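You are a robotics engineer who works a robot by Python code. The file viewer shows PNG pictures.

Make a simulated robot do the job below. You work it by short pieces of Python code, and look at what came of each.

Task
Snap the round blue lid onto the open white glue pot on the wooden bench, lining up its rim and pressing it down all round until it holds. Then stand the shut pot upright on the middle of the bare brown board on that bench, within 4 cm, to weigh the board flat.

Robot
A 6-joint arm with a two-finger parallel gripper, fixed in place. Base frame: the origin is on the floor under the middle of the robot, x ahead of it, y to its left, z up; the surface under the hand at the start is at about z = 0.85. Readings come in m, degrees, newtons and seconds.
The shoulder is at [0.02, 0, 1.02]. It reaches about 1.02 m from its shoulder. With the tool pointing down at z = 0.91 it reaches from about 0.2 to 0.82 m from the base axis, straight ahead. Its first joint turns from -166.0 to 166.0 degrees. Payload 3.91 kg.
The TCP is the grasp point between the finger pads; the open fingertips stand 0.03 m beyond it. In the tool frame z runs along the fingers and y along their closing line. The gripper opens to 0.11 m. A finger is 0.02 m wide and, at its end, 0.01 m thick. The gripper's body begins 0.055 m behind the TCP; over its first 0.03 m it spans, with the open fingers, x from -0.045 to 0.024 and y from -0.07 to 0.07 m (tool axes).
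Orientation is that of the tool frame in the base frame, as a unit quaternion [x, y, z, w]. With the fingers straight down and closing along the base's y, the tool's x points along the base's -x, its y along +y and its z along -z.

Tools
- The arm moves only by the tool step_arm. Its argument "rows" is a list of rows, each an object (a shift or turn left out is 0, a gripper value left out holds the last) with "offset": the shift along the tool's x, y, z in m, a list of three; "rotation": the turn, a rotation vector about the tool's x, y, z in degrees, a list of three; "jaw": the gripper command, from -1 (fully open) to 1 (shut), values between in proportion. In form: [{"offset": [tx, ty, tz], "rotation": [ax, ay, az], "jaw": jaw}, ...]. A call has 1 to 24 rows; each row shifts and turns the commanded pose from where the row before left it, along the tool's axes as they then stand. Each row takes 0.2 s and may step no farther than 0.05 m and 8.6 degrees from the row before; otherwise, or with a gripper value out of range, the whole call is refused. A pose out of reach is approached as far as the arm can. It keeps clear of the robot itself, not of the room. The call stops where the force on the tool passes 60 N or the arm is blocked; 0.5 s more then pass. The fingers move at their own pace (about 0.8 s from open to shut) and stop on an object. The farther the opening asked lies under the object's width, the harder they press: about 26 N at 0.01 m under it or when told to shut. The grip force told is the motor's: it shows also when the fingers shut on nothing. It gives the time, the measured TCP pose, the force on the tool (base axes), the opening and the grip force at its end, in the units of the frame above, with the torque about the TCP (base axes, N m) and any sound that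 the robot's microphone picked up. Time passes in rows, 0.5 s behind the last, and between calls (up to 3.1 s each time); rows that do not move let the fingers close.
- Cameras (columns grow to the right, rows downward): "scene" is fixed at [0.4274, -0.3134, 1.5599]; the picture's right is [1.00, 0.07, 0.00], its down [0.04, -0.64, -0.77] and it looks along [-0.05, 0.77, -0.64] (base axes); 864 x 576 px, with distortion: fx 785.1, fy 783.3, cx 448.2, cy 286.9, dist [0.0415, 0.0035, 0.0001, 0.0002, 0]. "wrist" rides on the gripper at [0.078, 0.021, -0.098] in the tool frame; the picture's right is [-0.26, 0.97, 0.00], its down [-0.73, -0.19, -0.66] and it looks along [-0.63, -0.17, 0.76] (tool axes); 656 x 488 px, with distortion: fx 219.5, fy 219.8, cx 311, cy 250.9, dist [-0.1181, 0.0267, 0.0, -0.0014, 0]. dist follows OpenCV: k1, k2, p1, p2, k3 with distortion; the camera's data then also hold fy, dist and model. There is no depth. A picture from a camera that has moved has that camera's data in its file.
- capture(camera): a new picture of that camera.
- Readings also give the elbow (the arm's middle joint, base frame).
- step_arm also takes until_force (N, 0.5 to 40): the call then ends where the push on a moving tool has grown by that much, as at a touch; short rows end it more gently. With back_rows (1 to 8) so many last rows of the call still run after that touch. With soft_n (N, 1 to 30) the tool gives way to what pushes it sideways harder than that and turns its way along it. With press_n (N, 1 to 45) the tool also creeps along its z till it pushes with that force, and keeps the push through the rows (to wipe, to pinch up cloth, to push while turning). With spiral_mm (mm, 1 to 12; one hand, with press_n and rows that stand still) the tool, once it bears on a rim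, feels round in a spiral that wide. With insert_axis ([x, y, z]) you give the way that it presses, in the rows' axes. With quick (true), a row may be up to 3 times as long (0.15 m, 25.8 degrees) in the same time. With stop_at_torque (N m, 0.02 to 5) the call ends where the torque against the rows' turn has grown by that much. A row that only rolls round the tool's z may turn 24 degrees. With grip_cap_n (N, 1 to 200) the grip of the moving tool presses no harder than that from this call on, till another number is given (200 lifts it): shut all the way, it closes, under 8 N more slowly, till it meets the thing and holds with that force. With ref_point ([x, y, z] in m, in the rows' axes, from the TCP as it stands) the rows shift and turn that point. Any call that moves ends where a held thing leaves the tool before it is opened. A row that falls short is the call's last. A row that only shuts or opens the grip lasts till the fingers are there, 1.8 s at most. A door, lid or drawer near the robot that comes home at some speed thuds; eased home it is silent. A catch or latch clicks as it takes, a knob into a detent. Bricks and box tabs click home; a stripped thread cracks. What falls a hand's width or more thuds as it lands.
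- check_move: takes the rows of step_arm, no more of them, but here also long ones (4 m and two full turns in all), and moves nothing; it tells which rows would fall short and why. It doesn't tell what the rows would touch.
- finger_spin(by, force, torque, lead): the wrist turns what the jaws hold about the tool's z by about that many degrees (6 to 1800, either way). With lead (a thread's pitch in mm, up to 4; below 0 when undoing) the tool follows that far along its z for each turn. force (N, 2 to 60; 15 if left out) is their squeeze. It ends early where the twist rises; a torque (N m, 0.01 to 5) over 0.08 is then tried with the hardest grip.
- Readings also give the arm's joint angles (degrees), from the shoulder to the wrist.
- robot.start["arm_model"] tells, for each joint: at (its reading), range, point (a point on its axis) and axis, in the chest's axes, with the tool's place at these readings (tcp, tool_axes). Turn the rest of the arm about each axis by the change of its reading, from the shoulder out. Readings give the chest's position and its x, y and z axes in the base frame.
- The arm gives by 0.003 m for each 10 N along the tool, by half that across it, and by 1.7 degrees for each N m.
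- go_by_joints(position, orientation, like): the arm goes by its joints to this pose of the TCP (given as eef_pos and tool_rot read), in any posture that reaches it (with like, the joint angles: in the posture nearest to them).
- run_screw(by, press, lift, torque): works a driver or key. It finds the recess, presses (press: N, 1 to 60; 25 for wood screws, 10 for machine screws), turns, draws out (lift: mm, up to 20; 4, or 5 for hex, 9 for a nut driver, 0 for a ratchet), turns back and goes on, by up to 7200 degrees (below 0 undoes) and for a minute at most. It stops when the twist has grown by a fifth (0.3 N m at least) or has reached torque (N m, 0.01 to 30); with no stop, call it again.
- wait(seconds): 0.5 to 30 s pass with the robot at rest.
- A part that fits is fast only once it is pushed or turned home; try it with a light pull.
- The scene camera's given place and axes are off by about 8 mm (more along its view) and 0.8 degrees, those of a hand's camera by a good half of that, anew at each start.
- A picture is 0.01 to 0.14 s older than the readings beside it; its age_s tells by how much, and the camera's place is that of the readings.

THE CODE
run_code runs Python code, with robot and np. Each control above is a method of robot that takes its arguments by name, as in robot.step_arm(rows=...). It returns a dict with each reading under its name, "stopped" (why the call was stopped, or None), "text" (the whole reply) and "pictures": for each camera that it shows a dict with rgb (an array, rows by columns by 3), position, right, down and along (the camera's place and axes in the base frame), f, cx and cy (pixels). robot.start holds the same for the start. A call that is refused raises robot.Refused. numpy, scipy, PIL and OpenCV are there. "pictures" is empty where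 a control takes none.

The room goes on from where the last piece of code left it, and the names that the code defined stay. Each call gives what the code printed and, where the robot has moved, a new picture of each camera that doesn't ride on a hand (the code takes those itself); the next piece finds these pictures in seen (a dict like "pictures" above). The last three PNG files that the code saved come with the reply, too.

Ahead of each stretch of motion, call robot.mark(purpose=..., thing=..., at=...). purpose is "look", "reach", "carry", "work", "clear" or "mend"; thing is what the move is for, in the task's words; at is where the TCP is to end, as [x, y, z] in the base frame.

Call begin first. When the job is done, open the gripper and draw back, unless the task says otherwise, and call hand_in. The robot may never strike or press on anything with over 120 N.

Request:
begin()

```text
The code runs in /workdir/runs/start0.
time: 0.0
eef_pos: [0.1523, 0.4101, 1.1631]
tool_rot: [0.0, 1.0, 0.001, 0.001]
contact_force: [-0.7, -0.6, 0.3]
moment: [-0.01, 0.0, -0.02]
opening: 0.1098
grasp_force: 0.1
joint angles: [-72.1, 9.0, 0.0, 87.0, 0.0, 83.9, 72.1]
elbow: [0.0295, 0.032, 1.4394]
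chest position: [0.0003, -0.0001, 1.0197]
chest axes: [[1.0, -0.0002, 0.0], [0.0002, 1.0, 0.0], [0.0, 0.0, 1.0]]
at 0 s; pictures: scene
```

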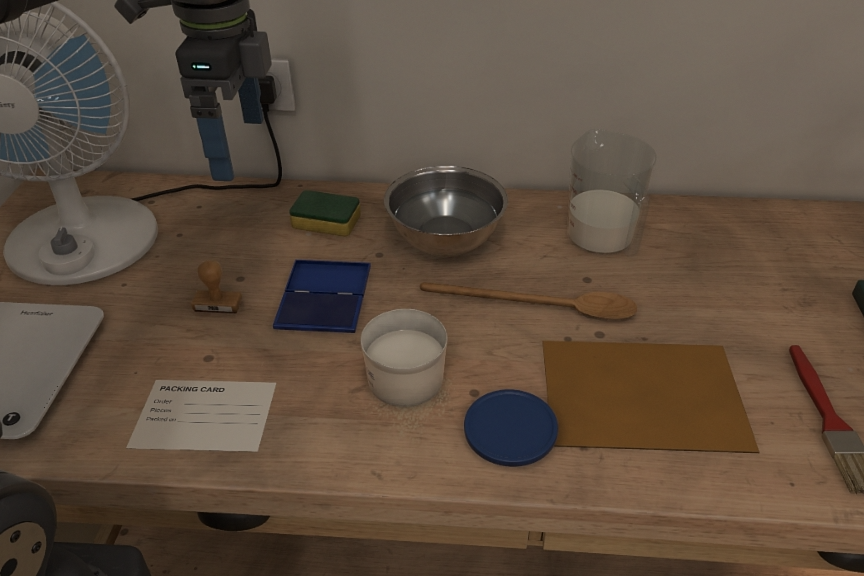

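```python
import numpy as np, cv2
from PIL import Image
print({k:(v if k not in('pictures',) else None) for k,v in robot.start.items()})
s=robot.capture(camera='scene'); w=robot.capture(camera='wrist')
print(s['text']); print(w['text'])
S=s['pictures']['scene']; W=w['pictures']['wrist']
print({k:v for k,v in S.items() if k!='rgb'}); print({k:v for k,v in W.items() if k!='rgb'})
Image.fromarray(W['rgb']).save('w.png')
Image.fromarray(S['rgb'][280:490,330:600]).resize((1350,1050),Image.BICUBIC).save('c.png')
```

```text
{'stopped': None, 'text': 'time: 0.0\neef_pos: [0.1523, 0.4101, 1.1631]\ntool_rot: [0.0, 1.0, 0.001, 0.001]\ncontact_force: [-0.7, -0.6, 0.3]\nmoment: [-0.01, 0.0, -0.02]\nopening: 0.1098\ngrasp_force: 0.1\njoint angles: [-72.1, 9.0, 0.0, 87.0, 0.0, 83.9, 72.1]\nelbow: [0.0295, 0.032, 1.4394]\nchest position: [0.0003, -0.0001, 1.0197]\nchest axes: [[1.0, -0.0002, 0.0], [0.0002, 1.0, 0.0], [0.0, 0.0, 1.0]]', 'time': 0.0, 'eef_pos': [0.1523, 0.4101, 1.1631], 'tool_rot': [0.0, 1.0, 0.001, 0.001], 'contact_force': [-0.7, -0.6, 0.3], 'moment': [-0.01, 0.0, -0.02], 'opening': 0.1098, 'grasp_force': 0.1, 'joint angles': [-72.1, 9.0, 0.0, 87.0, 0.0, 83.9, 72.1], 'elbow': [0.0295, 0.032, 1.4394], 'chest position': [0.0003, -0.0001, 1.0197], 'chest axes': [[1.0, -0.0002, 0.0], [0.0002, 1.0, 0.0], [0.0, 0.0, 1.0]], 'pictures': None, 'arm_model': {'at': [-72.1, 9.01, 0.0, 87.0, -0.04, 83.92, 72.09], 'range': [[-164.0, 164.0], [-84.0, 118.0], [0.0, 0.0], [2.0, 152.0], [-164.0, 164.0], [-115.0, 115.0], [-172.0, 172.0]], 'point': [[0.02, 0.0, -0.17], [0.02, 0.0, 0.0], [0.0261, 0.0188, 0.1244], [0.0311, 0.0344, 0.4195], [0.0693, 0.1525, 0.3763], [0.1524, 0.4099, 0.3478], [0.1525, 0.41, 0.2778]], 'axis': [[0.0, 0.0, -1.0], [-0.9516, 0.3074, 0.0], [0.0, 0.0, 0.0], [-0.9516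, 0.3074, 0.0], [0.3057, 0.9464, -0.1047], [-0.9516, 0.3073, -0.0007], [0.001, 0.0009, -1.0]], 'slides': [False, False, False, False, False, False, False], 'tcp': [0.1526, 0.4101, 0.1428], 'tool_axes': [[-1.0, -0.0002, -0.001], [-0.0002, 1.0, 0.0009], [0.001, 0.0009, -1.0]]}}
taken
taken
{'position': array([ 0.4274, -0.3134,  1.5599]), 'right': array([0.9979, 0.0652, 0.    ]), 'down': array([ 0.0416, -0.6364, -0.7703]), 'along': array([-0.0502,  0.7686, -0.6377]), 'f': 785.1, 'cx': 448.2, 'cy': 286.9, 'fy': 783.3, 'dist': array([0.0415, 0.0035, 0.0001, 0.0002, 0.    ]), 'model': 'radial', 'age_s': 0.127}
{'position': array([0.0741, 0.4323, 1.2602]), 'right': array([2.587e-01, 9.660e-01, 8.000e-04]), 'down': array([ 0.7292, -0.1959,  0.6557]), 'along': array([ 0.6335, -0.1691, -0.755 ]), 'f': 219.5, 'cx': 311.0, 'cy': 250.9, 'fy': 219.8, 'dist': array([-0.1181,  0.0267,  0.    , -0.0014,  0.    ]), 'model': 'radial', 'age_s': 0.117}
at 0 s; pictures: w.png, c.png
```

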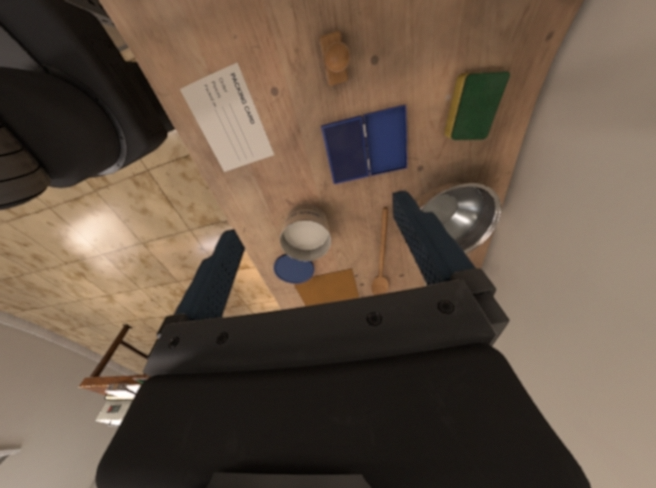

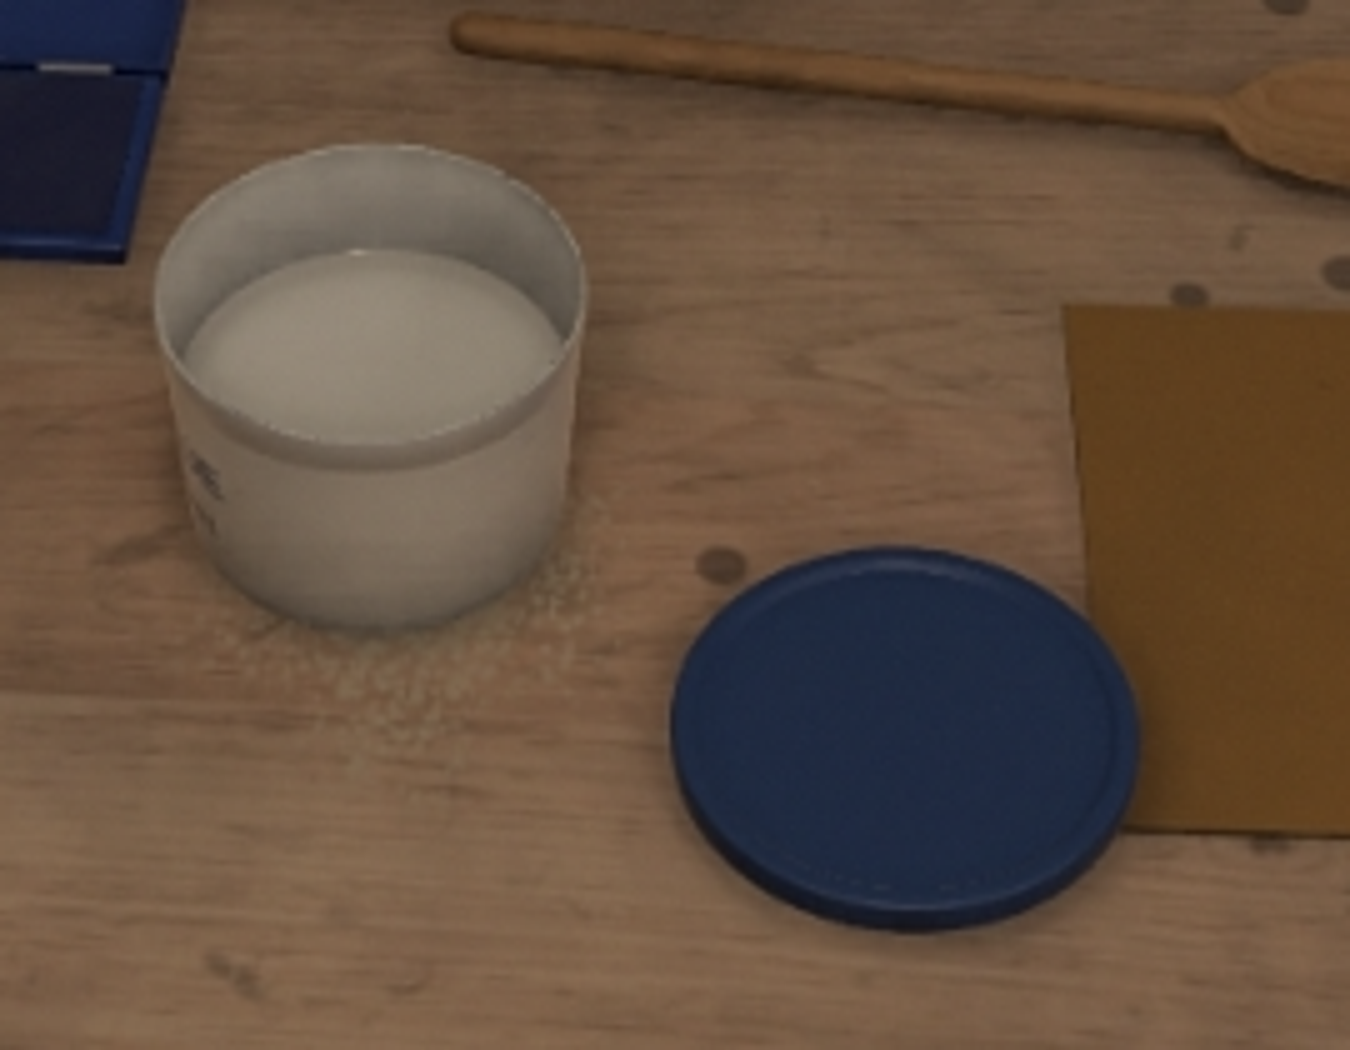

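```python
from scipy.spatial.transform import Rotation as R
from scipy.optimize import least_squares
def Kof(C): return np.array([[C['f'],0,C['cx']],[0,C.get('fy',C['f']),C['cy']],[0,0,1.]])
def Rof(C):
    M=np.array([C['right'],C['down'],C['along']]).T
    u,_,vt=np.linalg.svd(M); return u@vt
def rays(C,px):
    px=np.atleast_2d(np.array(px,float))
    n=cv2.undistortPointsIter(px.reshape(-1,1,2),Kof(C),np.array(C['dist'],float),None,None,(3,100,1e-9)).reshape(-1,2)
    d=np.c_[n,np.ones(len(n))]@Rof(C).T
    return d/np.linalg.norm(d,axis=1)[:,None]
def onz(C,px,z):
    d=rays(C,px); p=np.array(C['position']); t=(z-p[2])/d[:,2]
    return p+d*t[:,None]
def proj(C,P):
    P=np.atleast_2d(np.array(P,float)); Q=(P-np.array(C['position']))@Rof(C)
    return cv2.projectPoints(Q.reshape(-1,1,3),np.zeros(3),np.zeros(3),Kof(C),np.array(C['dist'],float))[0].reshape(-1,2)
def tri(obs):
    A=np.zeros((3,3));b=np.zeros(3)
    for C,px in obs:
        d=rays(C,px)[0];M=np.eye(3)-np.outer(d,d);A+=M;b+=M@np.array(C['position'])
    P=np.linalg.solve(A,b)
    return P,[np.round(proj(C,P)[0]-px,1) for C,px in obs]
def circ(P):
    A=np.c_[2*P[:,0],2*P[:,1],np.ones(len(P))];b=P[:,0]**2+P[:,1]**2
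    c=np.linalg.lstsq(A,b,rcond=None)[0];r=np.sqrt(c[2]+c[0]**2+c[1]**2)
    return c[:2],r,np.std(np.linalg.norm(P[:,:2]-c[:2],axis=1))
def crop(C,x0,y0,x1,y1,k,fn,pts=None,gain=1.0):
    im=cv2.resize(np.clip(C['rgb'][y0:y1,x0:x1].astype(float)*gain,0,255).astype(np.uint8),None,fx=k,fy=k,interpolation=cv2.INTER_CUBIC)
    if pts is not None:
        for p in pts: cv2.circle(im,(int(round((p[0]-x0+.5)*k-.5)),int(round((p[1]-y0+.5)*k-.5))),1,(255,0,0),-1)
    Image.fromarray(im).save(fn)
def un(p,x0,y0,k): return (np.array(p,float)+.5)/k-.5+[x0,y0]
np.set_printoptions(precision=4,suppress=True)
rim=un([(155,297),(370,145),(588,290),(370,448),(200,205),(540,198),(220,408),(520,400)],330,280,5)
for z in (.89,.9,.91,.92,.93): print(z,circ(onz(S,rim,z)))
bot=un([(380,633),(250,595),(500,592),(300,620),(450,618),(210,555),(550,535)],330,280,5)
for z in (.84,.85,.86): print('bot',z,circ(onz(S,bot,z)))
lid=un([(671,720),(895,546),(1139,735),(910,914),(740,592),(1060,595),(740,852),(1075,858)],330,280,5)
for z in (.85,.86): print('lid',circ(onz(S,lid,z)))
print(onz(S,[(542.5,341),(723,346),(758,452),(553,445.5)],.85))
for a,b in [((127,448),(181,90)),((155,380),(237,63)),((276,382),(273,155)),((258,450),(224,171)),((542.5,341),(352,268)),((273,328),(321,126)),((355,332),(334,184)),((370,262),(407,169))]:
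    print(tri([(S,a),(W,b)]))
crop(W,250,180,400,320,7,'w.png')
crop(S,120,0,320,200,5,'c.png',gain=1.5)
```

```text
0.89 (array([0.326, 0.392]), np.float64(0.054116163982584425), np.float64(0.000494542578944048))
0.9 (array([0.3275, 0.3815]), np.float64(0.05330833947172506), np.float64(0.0004871602445815658))
0.91 (array([0.3291, 0.3709]), np.float64(0.05250051496086027), np.float64(0.0004797779102190684))
0.92 (array([0.3306, 0.3604]), np.float64(0.05169269045000378), np.float64(0.0004723955758565552))
0.93 (array([0.3321, 0.3499]), np.float64(0.05088486593914138), np.float64(0.0004650132414940807))
bot 0.84 (array([0.3287, 0.3694]), np.float64(0.045281046848468766), np.float64(0.00030132059094246585))
bot 0.85 (array([0.33  , 0.3599]), np.float64(0.044652056060187406), np.float64(0.00029713500140303705))
bot 0.86 (array([0.3314, 0.3505]), np.float64(0.044023065271903104), np.float64(0.0002929494118636076))
lid (array([0.4605, 0.2963]), np.float64(0.05504993503917128), np.float64(0.0006694768544402597))
lid (array([0.4601, 0.2877]), np.float64(0.05427447462165779), np.float64(0.0006600462747186013))
[[0.5018 0.4393 0.85  ]
 [0.7339 0.4456 0.85  ]
 [0.7375 0.2742 0.85  ]
 [0.5089 0.2672 0.85  ]]
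(array([0.0333, 0.2297, 0.8553]), [array([ 1.6, -0.1]), array([-0.9, -0.9])])
(array([0.0289, 0.3315, 0.8581]), [array([ 1.6, -0.1]), array([-0.9, -1.1])])
(array([0.1744, 0.3358, 0.859 ]), [array([-0.3,  0.1]), array([0.2, 0.2])])
(array([0.1773, 0.2345, 0.8558]), [array([-0.8,  0.2]), array([0.4, 0.3])])
(array([0.5003, 0.4313, 0.8561]), [array([-0.6,  0.8]), array([0.3, 0.4])])
(array([0.149 , 0.4297, 0.861 ]), [array([ 0.2, -0.1]), array([-0.1, -0.1])])
(array([0.2567, 0.4298, 0.8599]), [array([-0.1,  0.1]), array([0.1, 0.1])])
(array([0.2568, 0.5679, 0.8683]), [array([-0.4,  0.4]), array([0.3, 0.3])])
at 0 s; pictures: w.png, c.png
```

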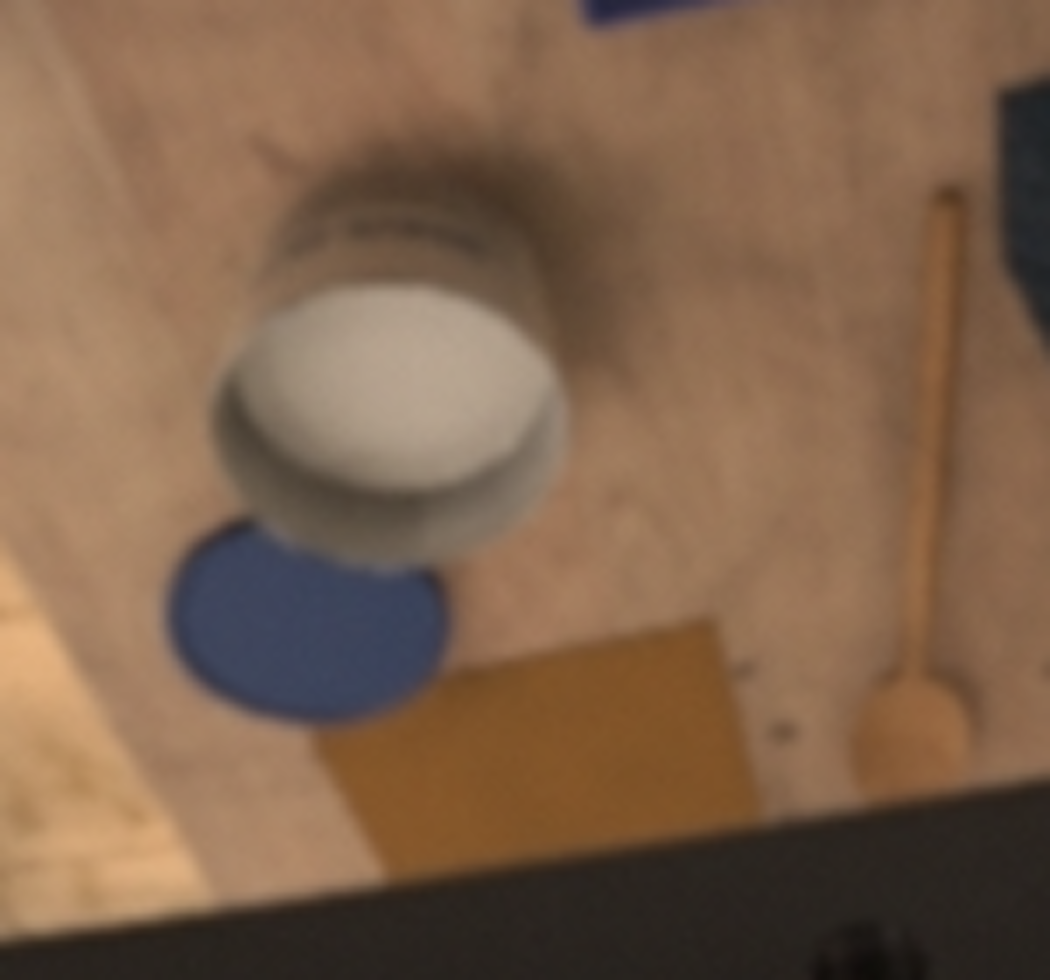

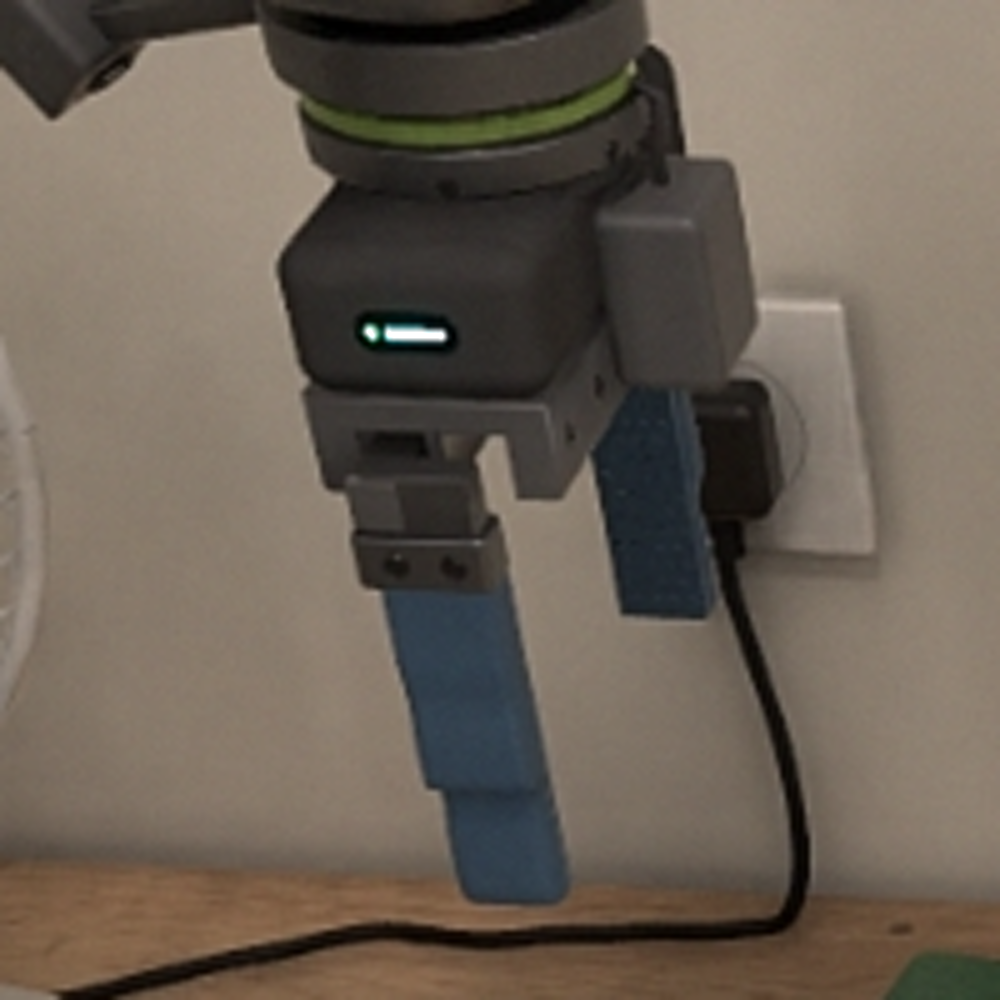

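```python
def avg(cam,n=8):
    L=[robot.capture(camera=cam)['pictures'][cam] for _ in range(n)]
    C=dict(L[-1]); C['f32']=np.mean([l['rgb'].astype(np.float32) for l in L],axis=0); C['rgb']=np.clip(C['f32']+.5,0,255).astype(np.uint8)
    return C
S0=avg('scene',12); W0=avg('wrist',12)
crop(S0,450,378,575,478,10,'c.png',gain=2.0)
crop(S0,350,300,460,415,10,'d.png',gain=1.5)
crop(W0,130,170,520,380,3,'w.png',gain=1.8)
r=robot.capture(camera='wrist'); print({k:v for k,v in r.items() if k!='pictures'})
```

```text
{'stopped': None, 'text': 'taken', 'taken': ''}
at 0 s; pictures: c.png, d.png, w.png
```

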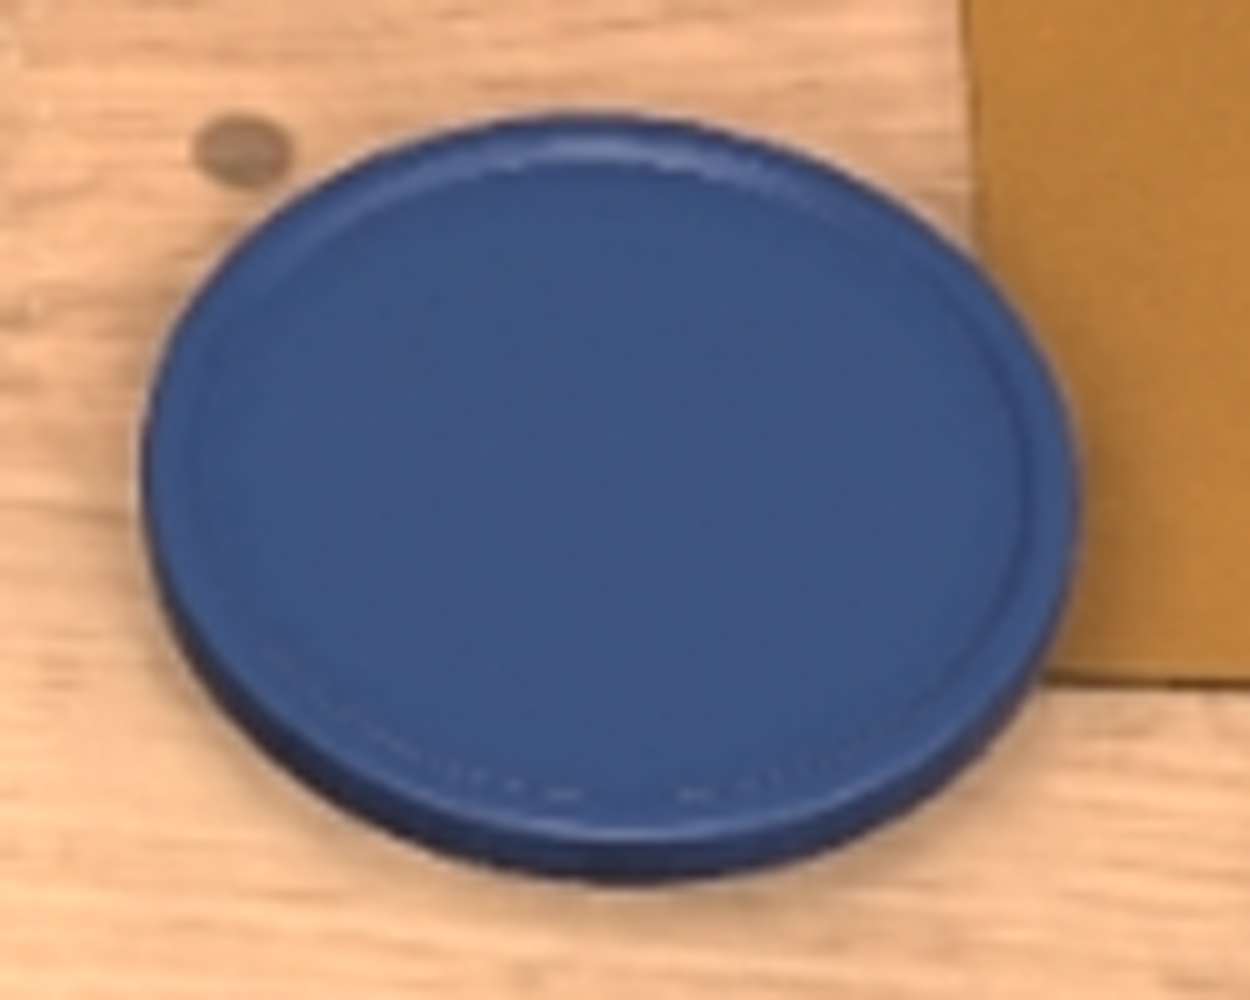

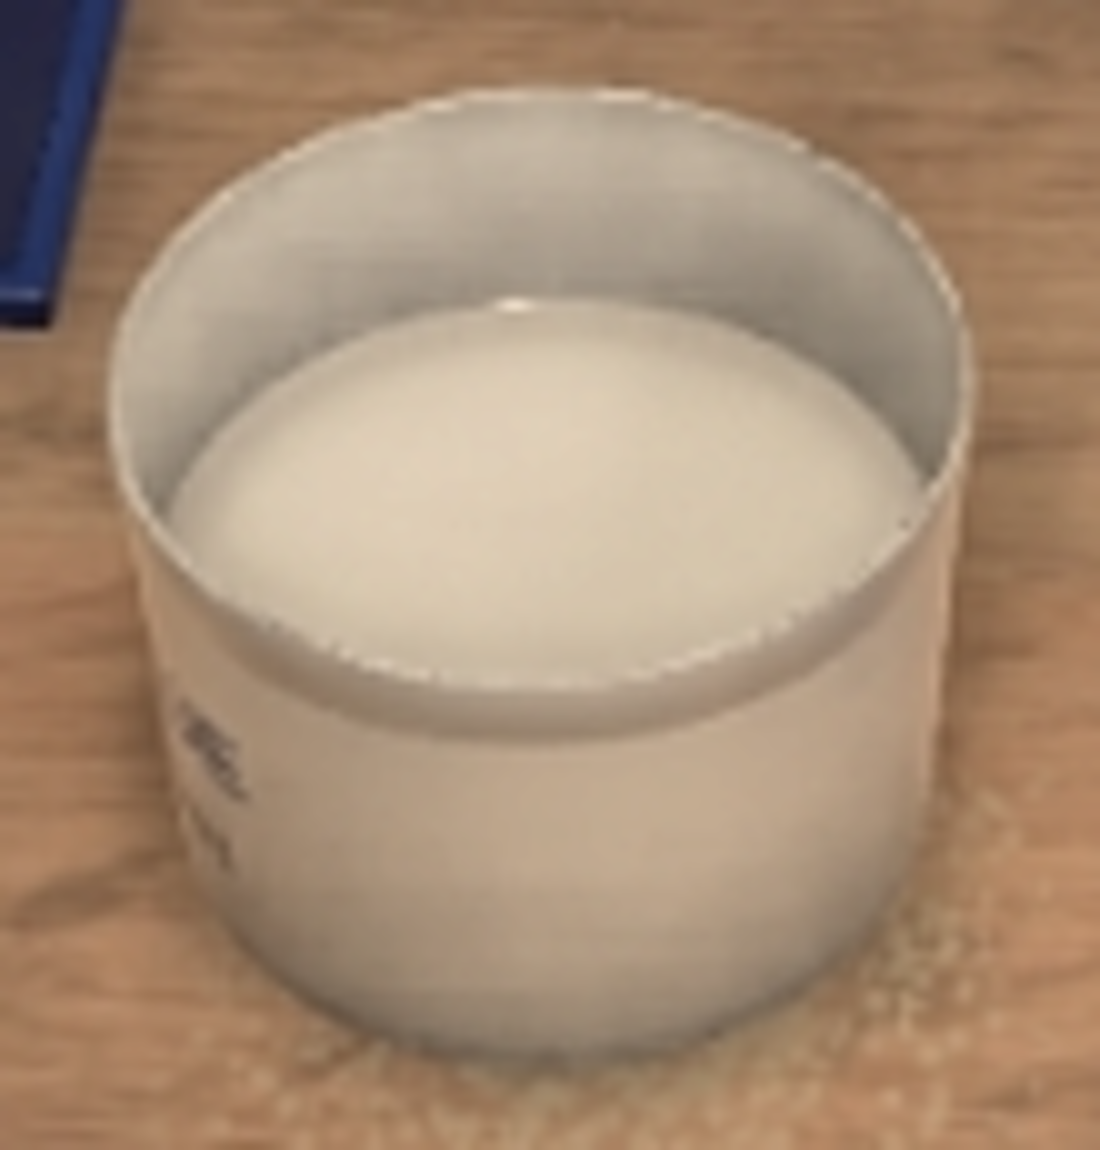

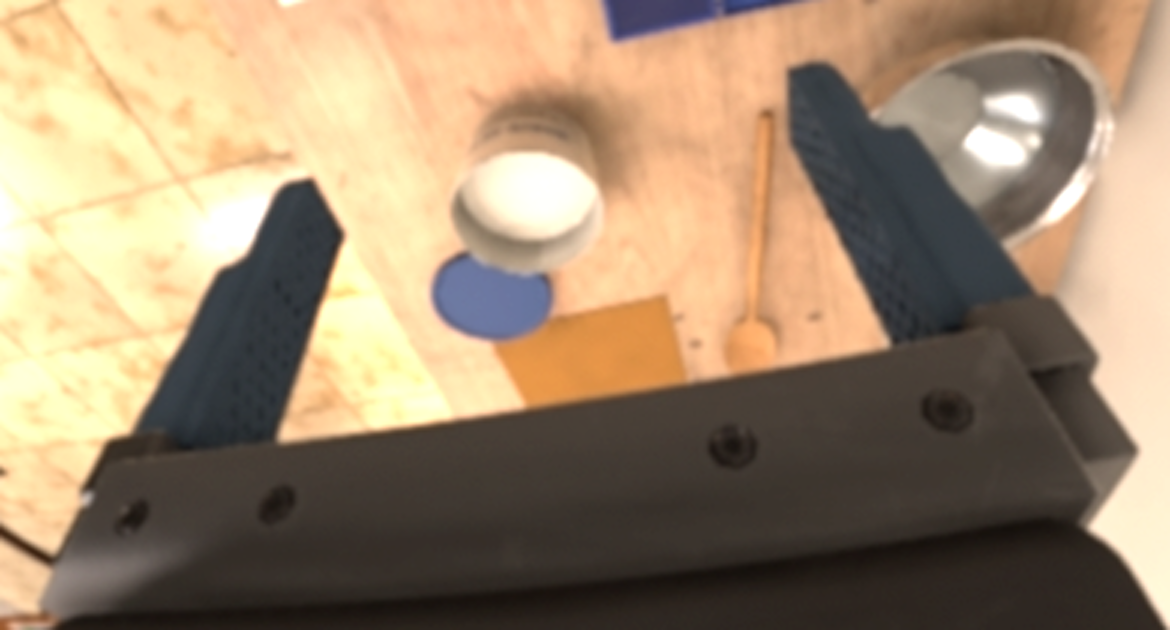

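```python
st=dict(robot.start)
def pose(r): return np.array(r['eef_pos']),R.from_quat(r['tool_rot'])
def fingerpts(r,n=12):
    p,Rt=pose(r); o=r['opening']/2; L=[]
    for s in (-1,1):
        for x in np.linspace(-.01,.01,n): L+= [(x,s*o,.03),(x,s*(o+.01),.03)]
        for z in np.linspace(-.03,.03,2*n): L+=[(.01,s*o,z),(-.01,s*o,z)]
    return p+Rt.apply(L)
crop(W0,150,170,500,340,4,'w.png',proj(W0,fingerpts(st)),gain=2.2)
crop(S0,170,60,290,200,8,'c.png',proj(S0,fingerpts(st)),gain=1.8)
print(onz(S0,[(200,487),(500,500),(500,510),(500,528),(800,525)],.85))
crop(S0,380,440,680,576,4,'d.png',gain=1.6)
from scipy.spatial.transform import Slerp
from scipy.interpolate import CubicSpline
def jawof(o): return float(np.clip(1-2*o/0.11,-1,1))
def mkrows(p0,R0,Ps,Rs,jaws=None):
    rows=[];p=np.array(p0);Rc=R0
    for i,(P,Rn) in enumerate(zip(Ps,Rs)):
        row={'offset':[float(v) for v in Rc.inv().apply(P-p)],'rotation':[float(v) for v in (Rc.inv()*Rn).as_rotvec(degrees=True)]}
        if jaws is not None and jaws[i] is not None: row['jaw']=float(jaws[i])
        rows.append(row);p=np.array(P);Rc=Rn
    return rows
from math import comb
def path(p0,R0,ctrl,R1=None,n=10,jaw=None,ease=True):
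    C=np.array([p0]+list(ctrl),float);m=len(C)-1
    u=np.linspace(0,1,400);B=sum(comb(m,k)*(u**k*(1-u)**(m-k))[:,None]*C[k] for k in range(m+1))
    s=np.r_[0,np.cumsum(np.linalg.norm(np.diff(B,axis=0),axis=1))]+u*1e-9;s/=s[-1]
    t=np.arange(1,n+1)/n
    if ease: t=t*t*(3-2*t)
    Ps=np.array([np.interp(t,s,B[:,k]) for k in range(3)]).T
    sl=Slerp([0,1],R.concatenate([R0,R1 if R1 is not None else R0]))
    return mkrows(p0,R0,Ps,[sl(x) for x in t],[jaw]*n)
def show(r):
    print(r['text'])
RD=R.from_quat([0,1,0,0])
rows=path(*pose(st),[(0.40,0.30,1.13),(0.46,0.286,1.02)],RD,14)
print(robot.check_move(rows=rows)['text'])
```

```text
[[0.1266 0.1865 0.85  ]
 [0.4498 0.19   0.85  ]
 [0.4499 0.1776 0.85  ]
 [0.4502 0.1561 0.85  ]
 [0.7574 0.182  0.85  ]]
every row is in reach
at 0 s; pictures: scene, w.png, c.png, d.png
```

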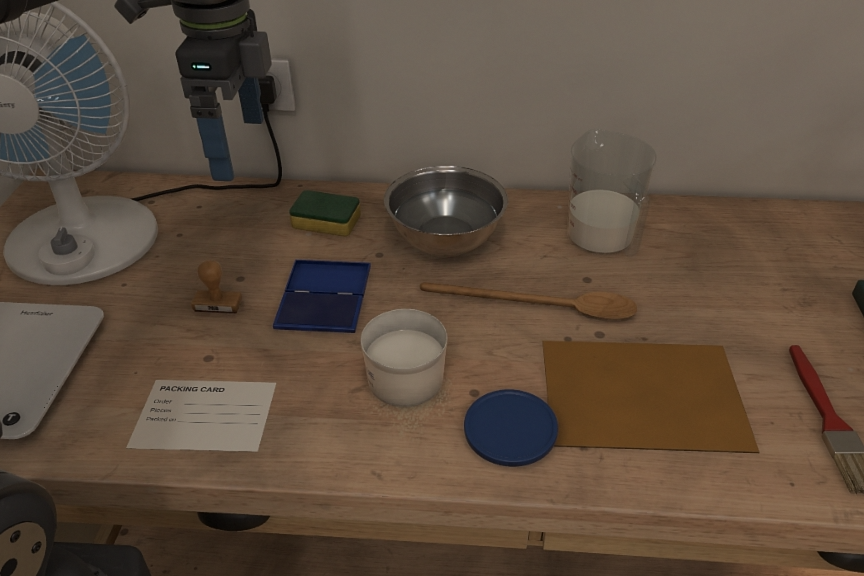

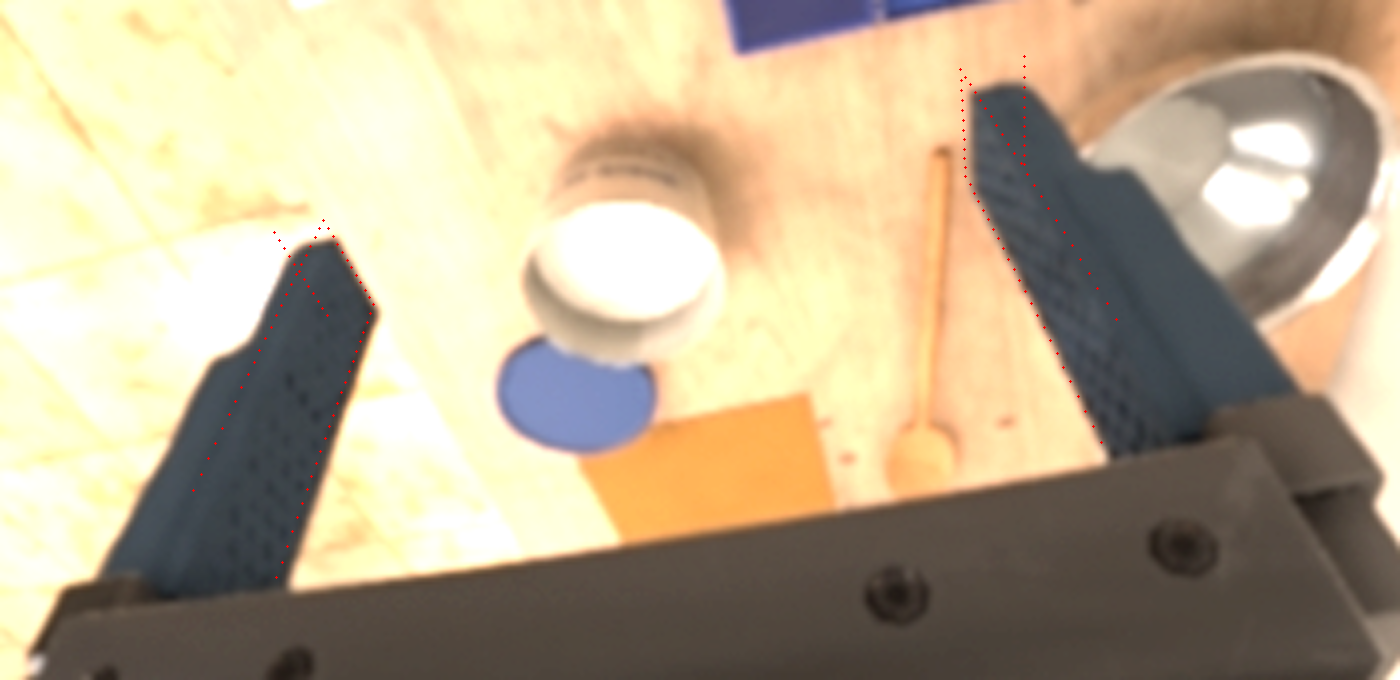

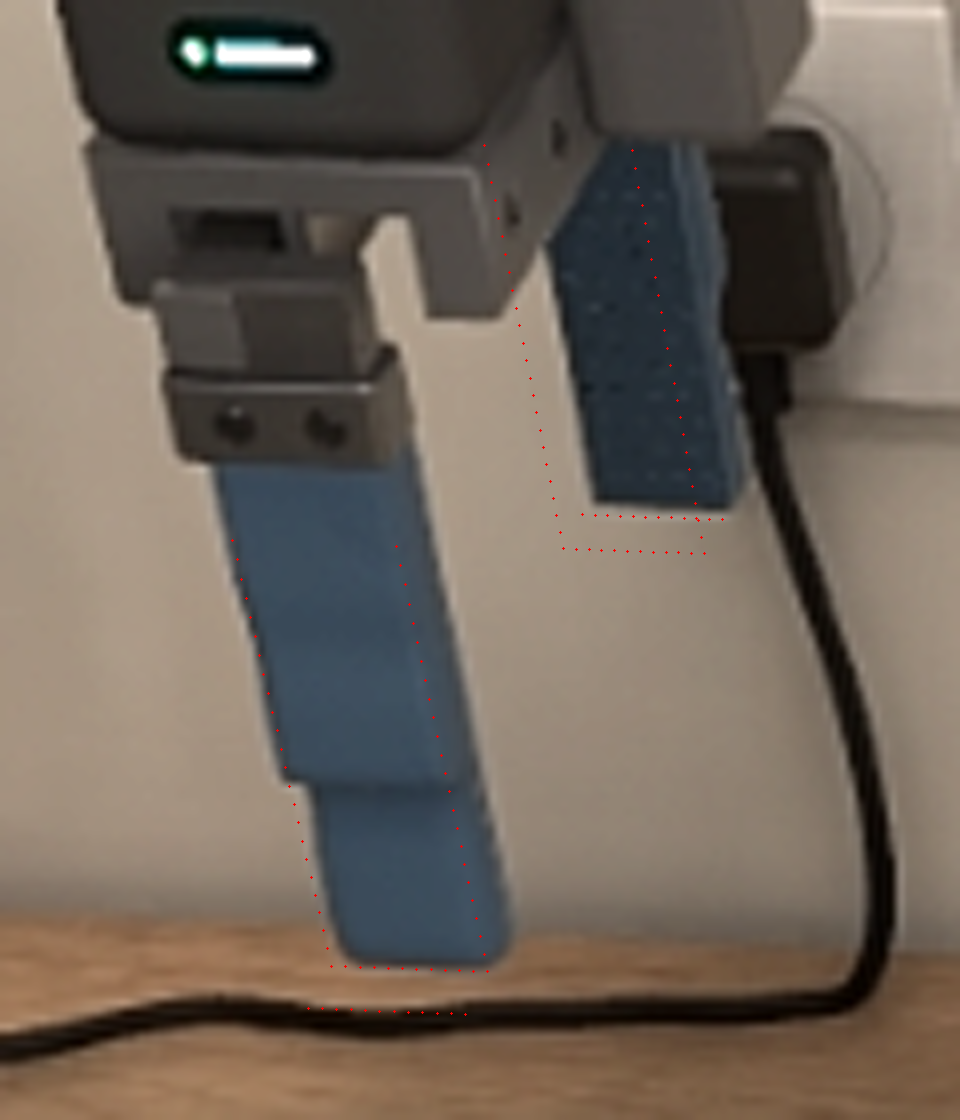

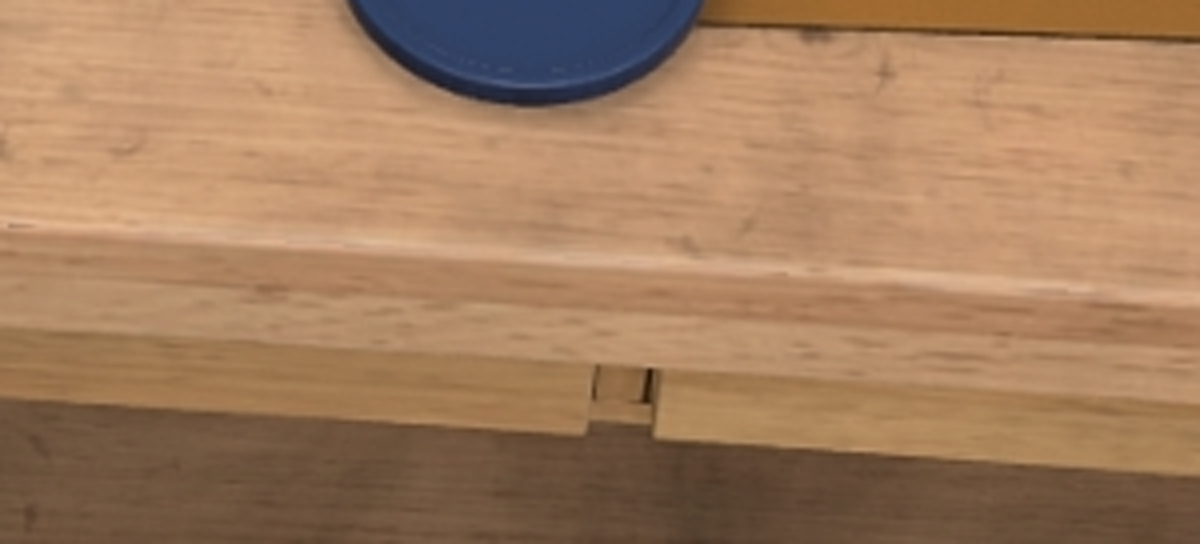

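```python
tgt=[0.457,0.282,0.985]
robot.mark(purpose='reach',thing='round blue lid',at=tgt)
rows=path(*pose(st),[(0.43,0.29,1.14),tgt],RD,14)
r=robot.step_arm(rows=rows); show(r); r1=r
S1=avg('scene',8); W1=avg('wrist',8)
print({k:v for k,v in W1.items() if k not in('rgb','f32')})
crop(W1,0,0,656,488,2,'w.png',gain=1.2)
```

```text
time: 3.2
eef_pos: [0.4571, 0.2827, 0.9837]
tool_rot: [0.0, 1.0, 0.0, 0.0]
contact_force: [0.2, 1.4, 0.6]
moment: [0.0, 0.03, -0.01]
opening: 0.1098
grasp_force: 0.1
joint angles: [-32.8, 29.3, 0.0, 88.3, 0.0, 62.4, 32.8]
elbow: [0.1704, 0.0974, 1.3999]
joints allow a turn about the tool's z of: [140.0, -200.0]
chest position: [0.0003, -0.0001, 1.0197]
chest axes: [[1.0, 0.0, 0.0], [0.0, 1.0, 0.0], [0.0, 0.0, 1.0]]
{'position': array([0.3786, 0.3023, 1.0811]), 'right': array([0.2578, 0.9662, 0.0015]), 'down': array([ 0.7289, -0.1955,  0.656 ]), 'along': array([ 0.6341, -0.168 , -0.7547]), 'f': 219.5, 'cx': 311.0, 'cy': 250.9, 'fy': 219.8, 'dist': array([-0.1181,  0.0267,  0.    , -0.0014,  0.    ]), 'model': 'radial', 'age_s': 0.124}
at 3 s; pictures: scene, w.png
```

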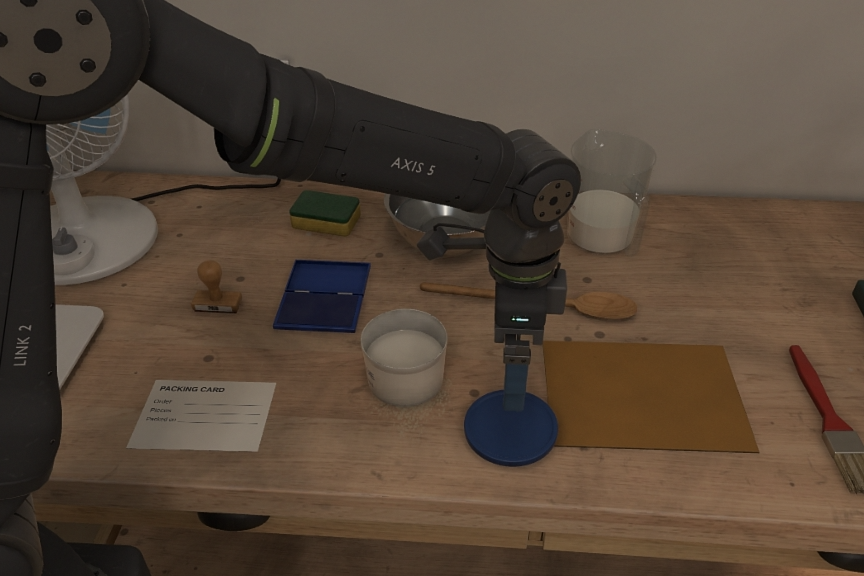

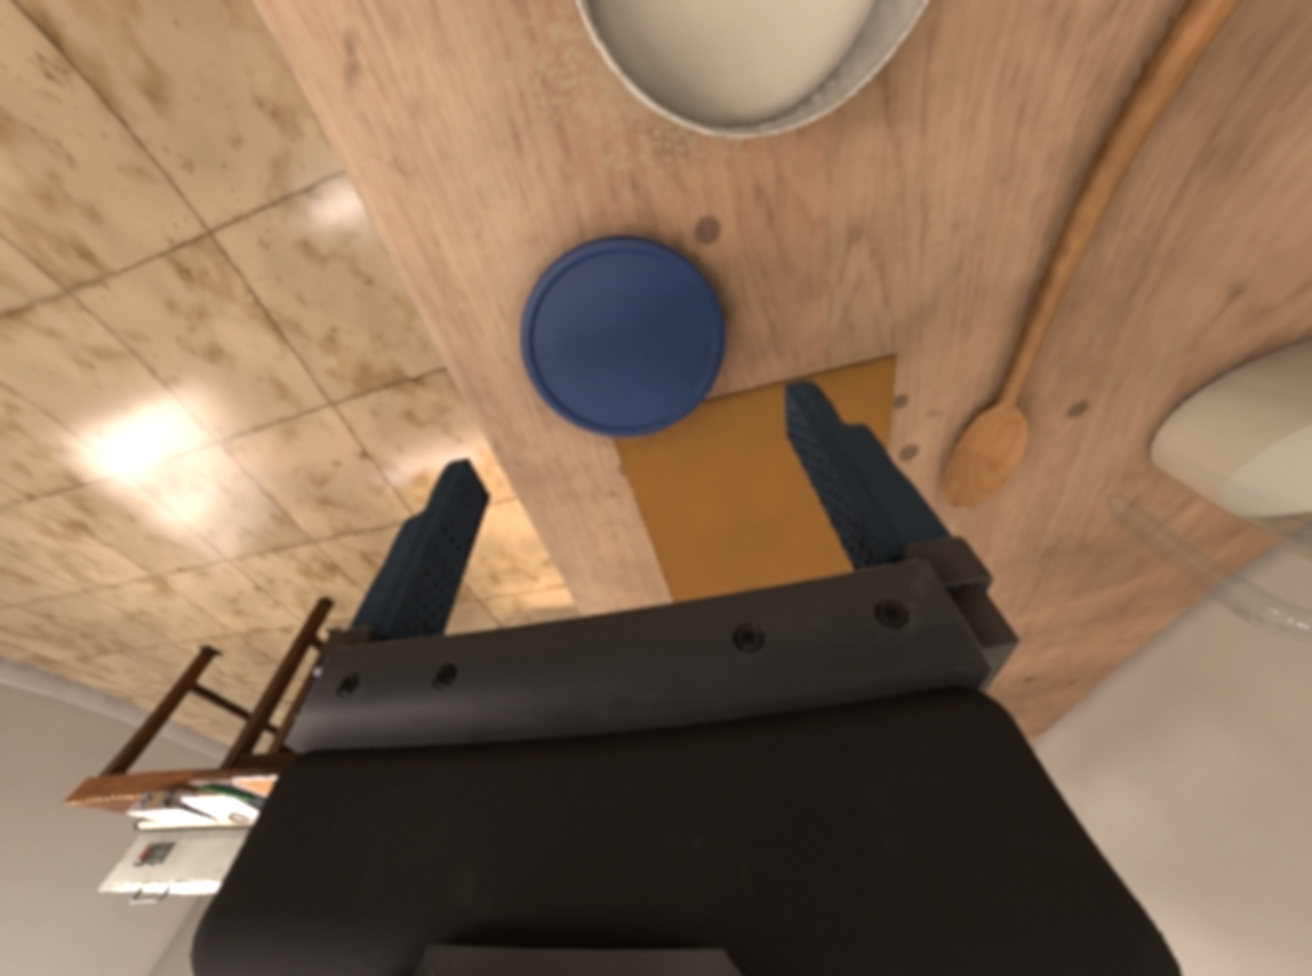

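```python
from scipy.ndimage import map_coordinates, gaussian_filter
def blue_edge(C,c0,rmin,rmax,n=120):
    im=C['f32']; ch=im[...,0]  # red channel: dark on lid
    bl=im[...,2]-im[...,0]
    out=[]
    for a in np.linspace(0,2*np.pi,n,endpoint=False):
        t=np.arange(rmin,rmax,.1);x=c0[0]+t*np.cos(a);y=c0[1]+t*np.sin(a)
        b=map_coordinates(bl,[y,x],order=1)
        idx=np.where(b<-5)[0]
        if not len(idx): continue
        i=idx[0]
        v=map_coordinates(ch,[y,x],order=3);g=np.gradient(gaussian_filter(v,4))
        lo=max(i-25,0);j=lo+np.argmax(g[lo:i+25])
        out.append((x[j],y[j]))
    return np.array(out)
eS=blue_edge(S0,(511,427),25,60);eW1=blue_edge(W1,(311,168),35,70)
crop(W1,240,95,390,235,8,'w.png',eW1,gain=1.5)
for z in (.85,.855,.86,.865): print(z,circ(onz(W1,eW1,z)),circ(onz(S0,eS,z)))
crop(S1,470,300,570,430,9,'c.png',proj(S1,fingerpts(r1)),gain=2)
crop(W1,190,170,490,340,5,'d.png',gain=2.5)
```

```text
0.85 (array([0.4665, 0.2794]), np.float64(0.05576636055671591), np.float64(0.0003171963626878257)) (array([0.4604, 0.2932]), np.float64(0.0568482579065261), np.float64(0.0012200377923226539))
0.855 (array([0.4646, 0.2799]), np.float64(0.05455981878785559), np.float64(0.0003103336114397175)) (array([0.4602, 0.2889]), np.float64(0.056447861668275943), np.float64(0.0012114447665984467))
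0.86 (array([0.4627, 0.2804]), np.float64(0.05335327701899664), np.float64(0.000303470860191597)) (array([0.4599, 0.2846]), np.float64(0.05604746543002568), np.float64(0.0012028517408742428))
0.865 (array([0.4608, 0.2809]), np.float64(0.052146735250137174), np.float64(0.0002966081089434832)) (array([0.4597, 0.2804]), np.float64(0.055647069191775554), np.float64(0.0011942587151500357))
at 3 s; pictures: w.png, c.png, d.png
```

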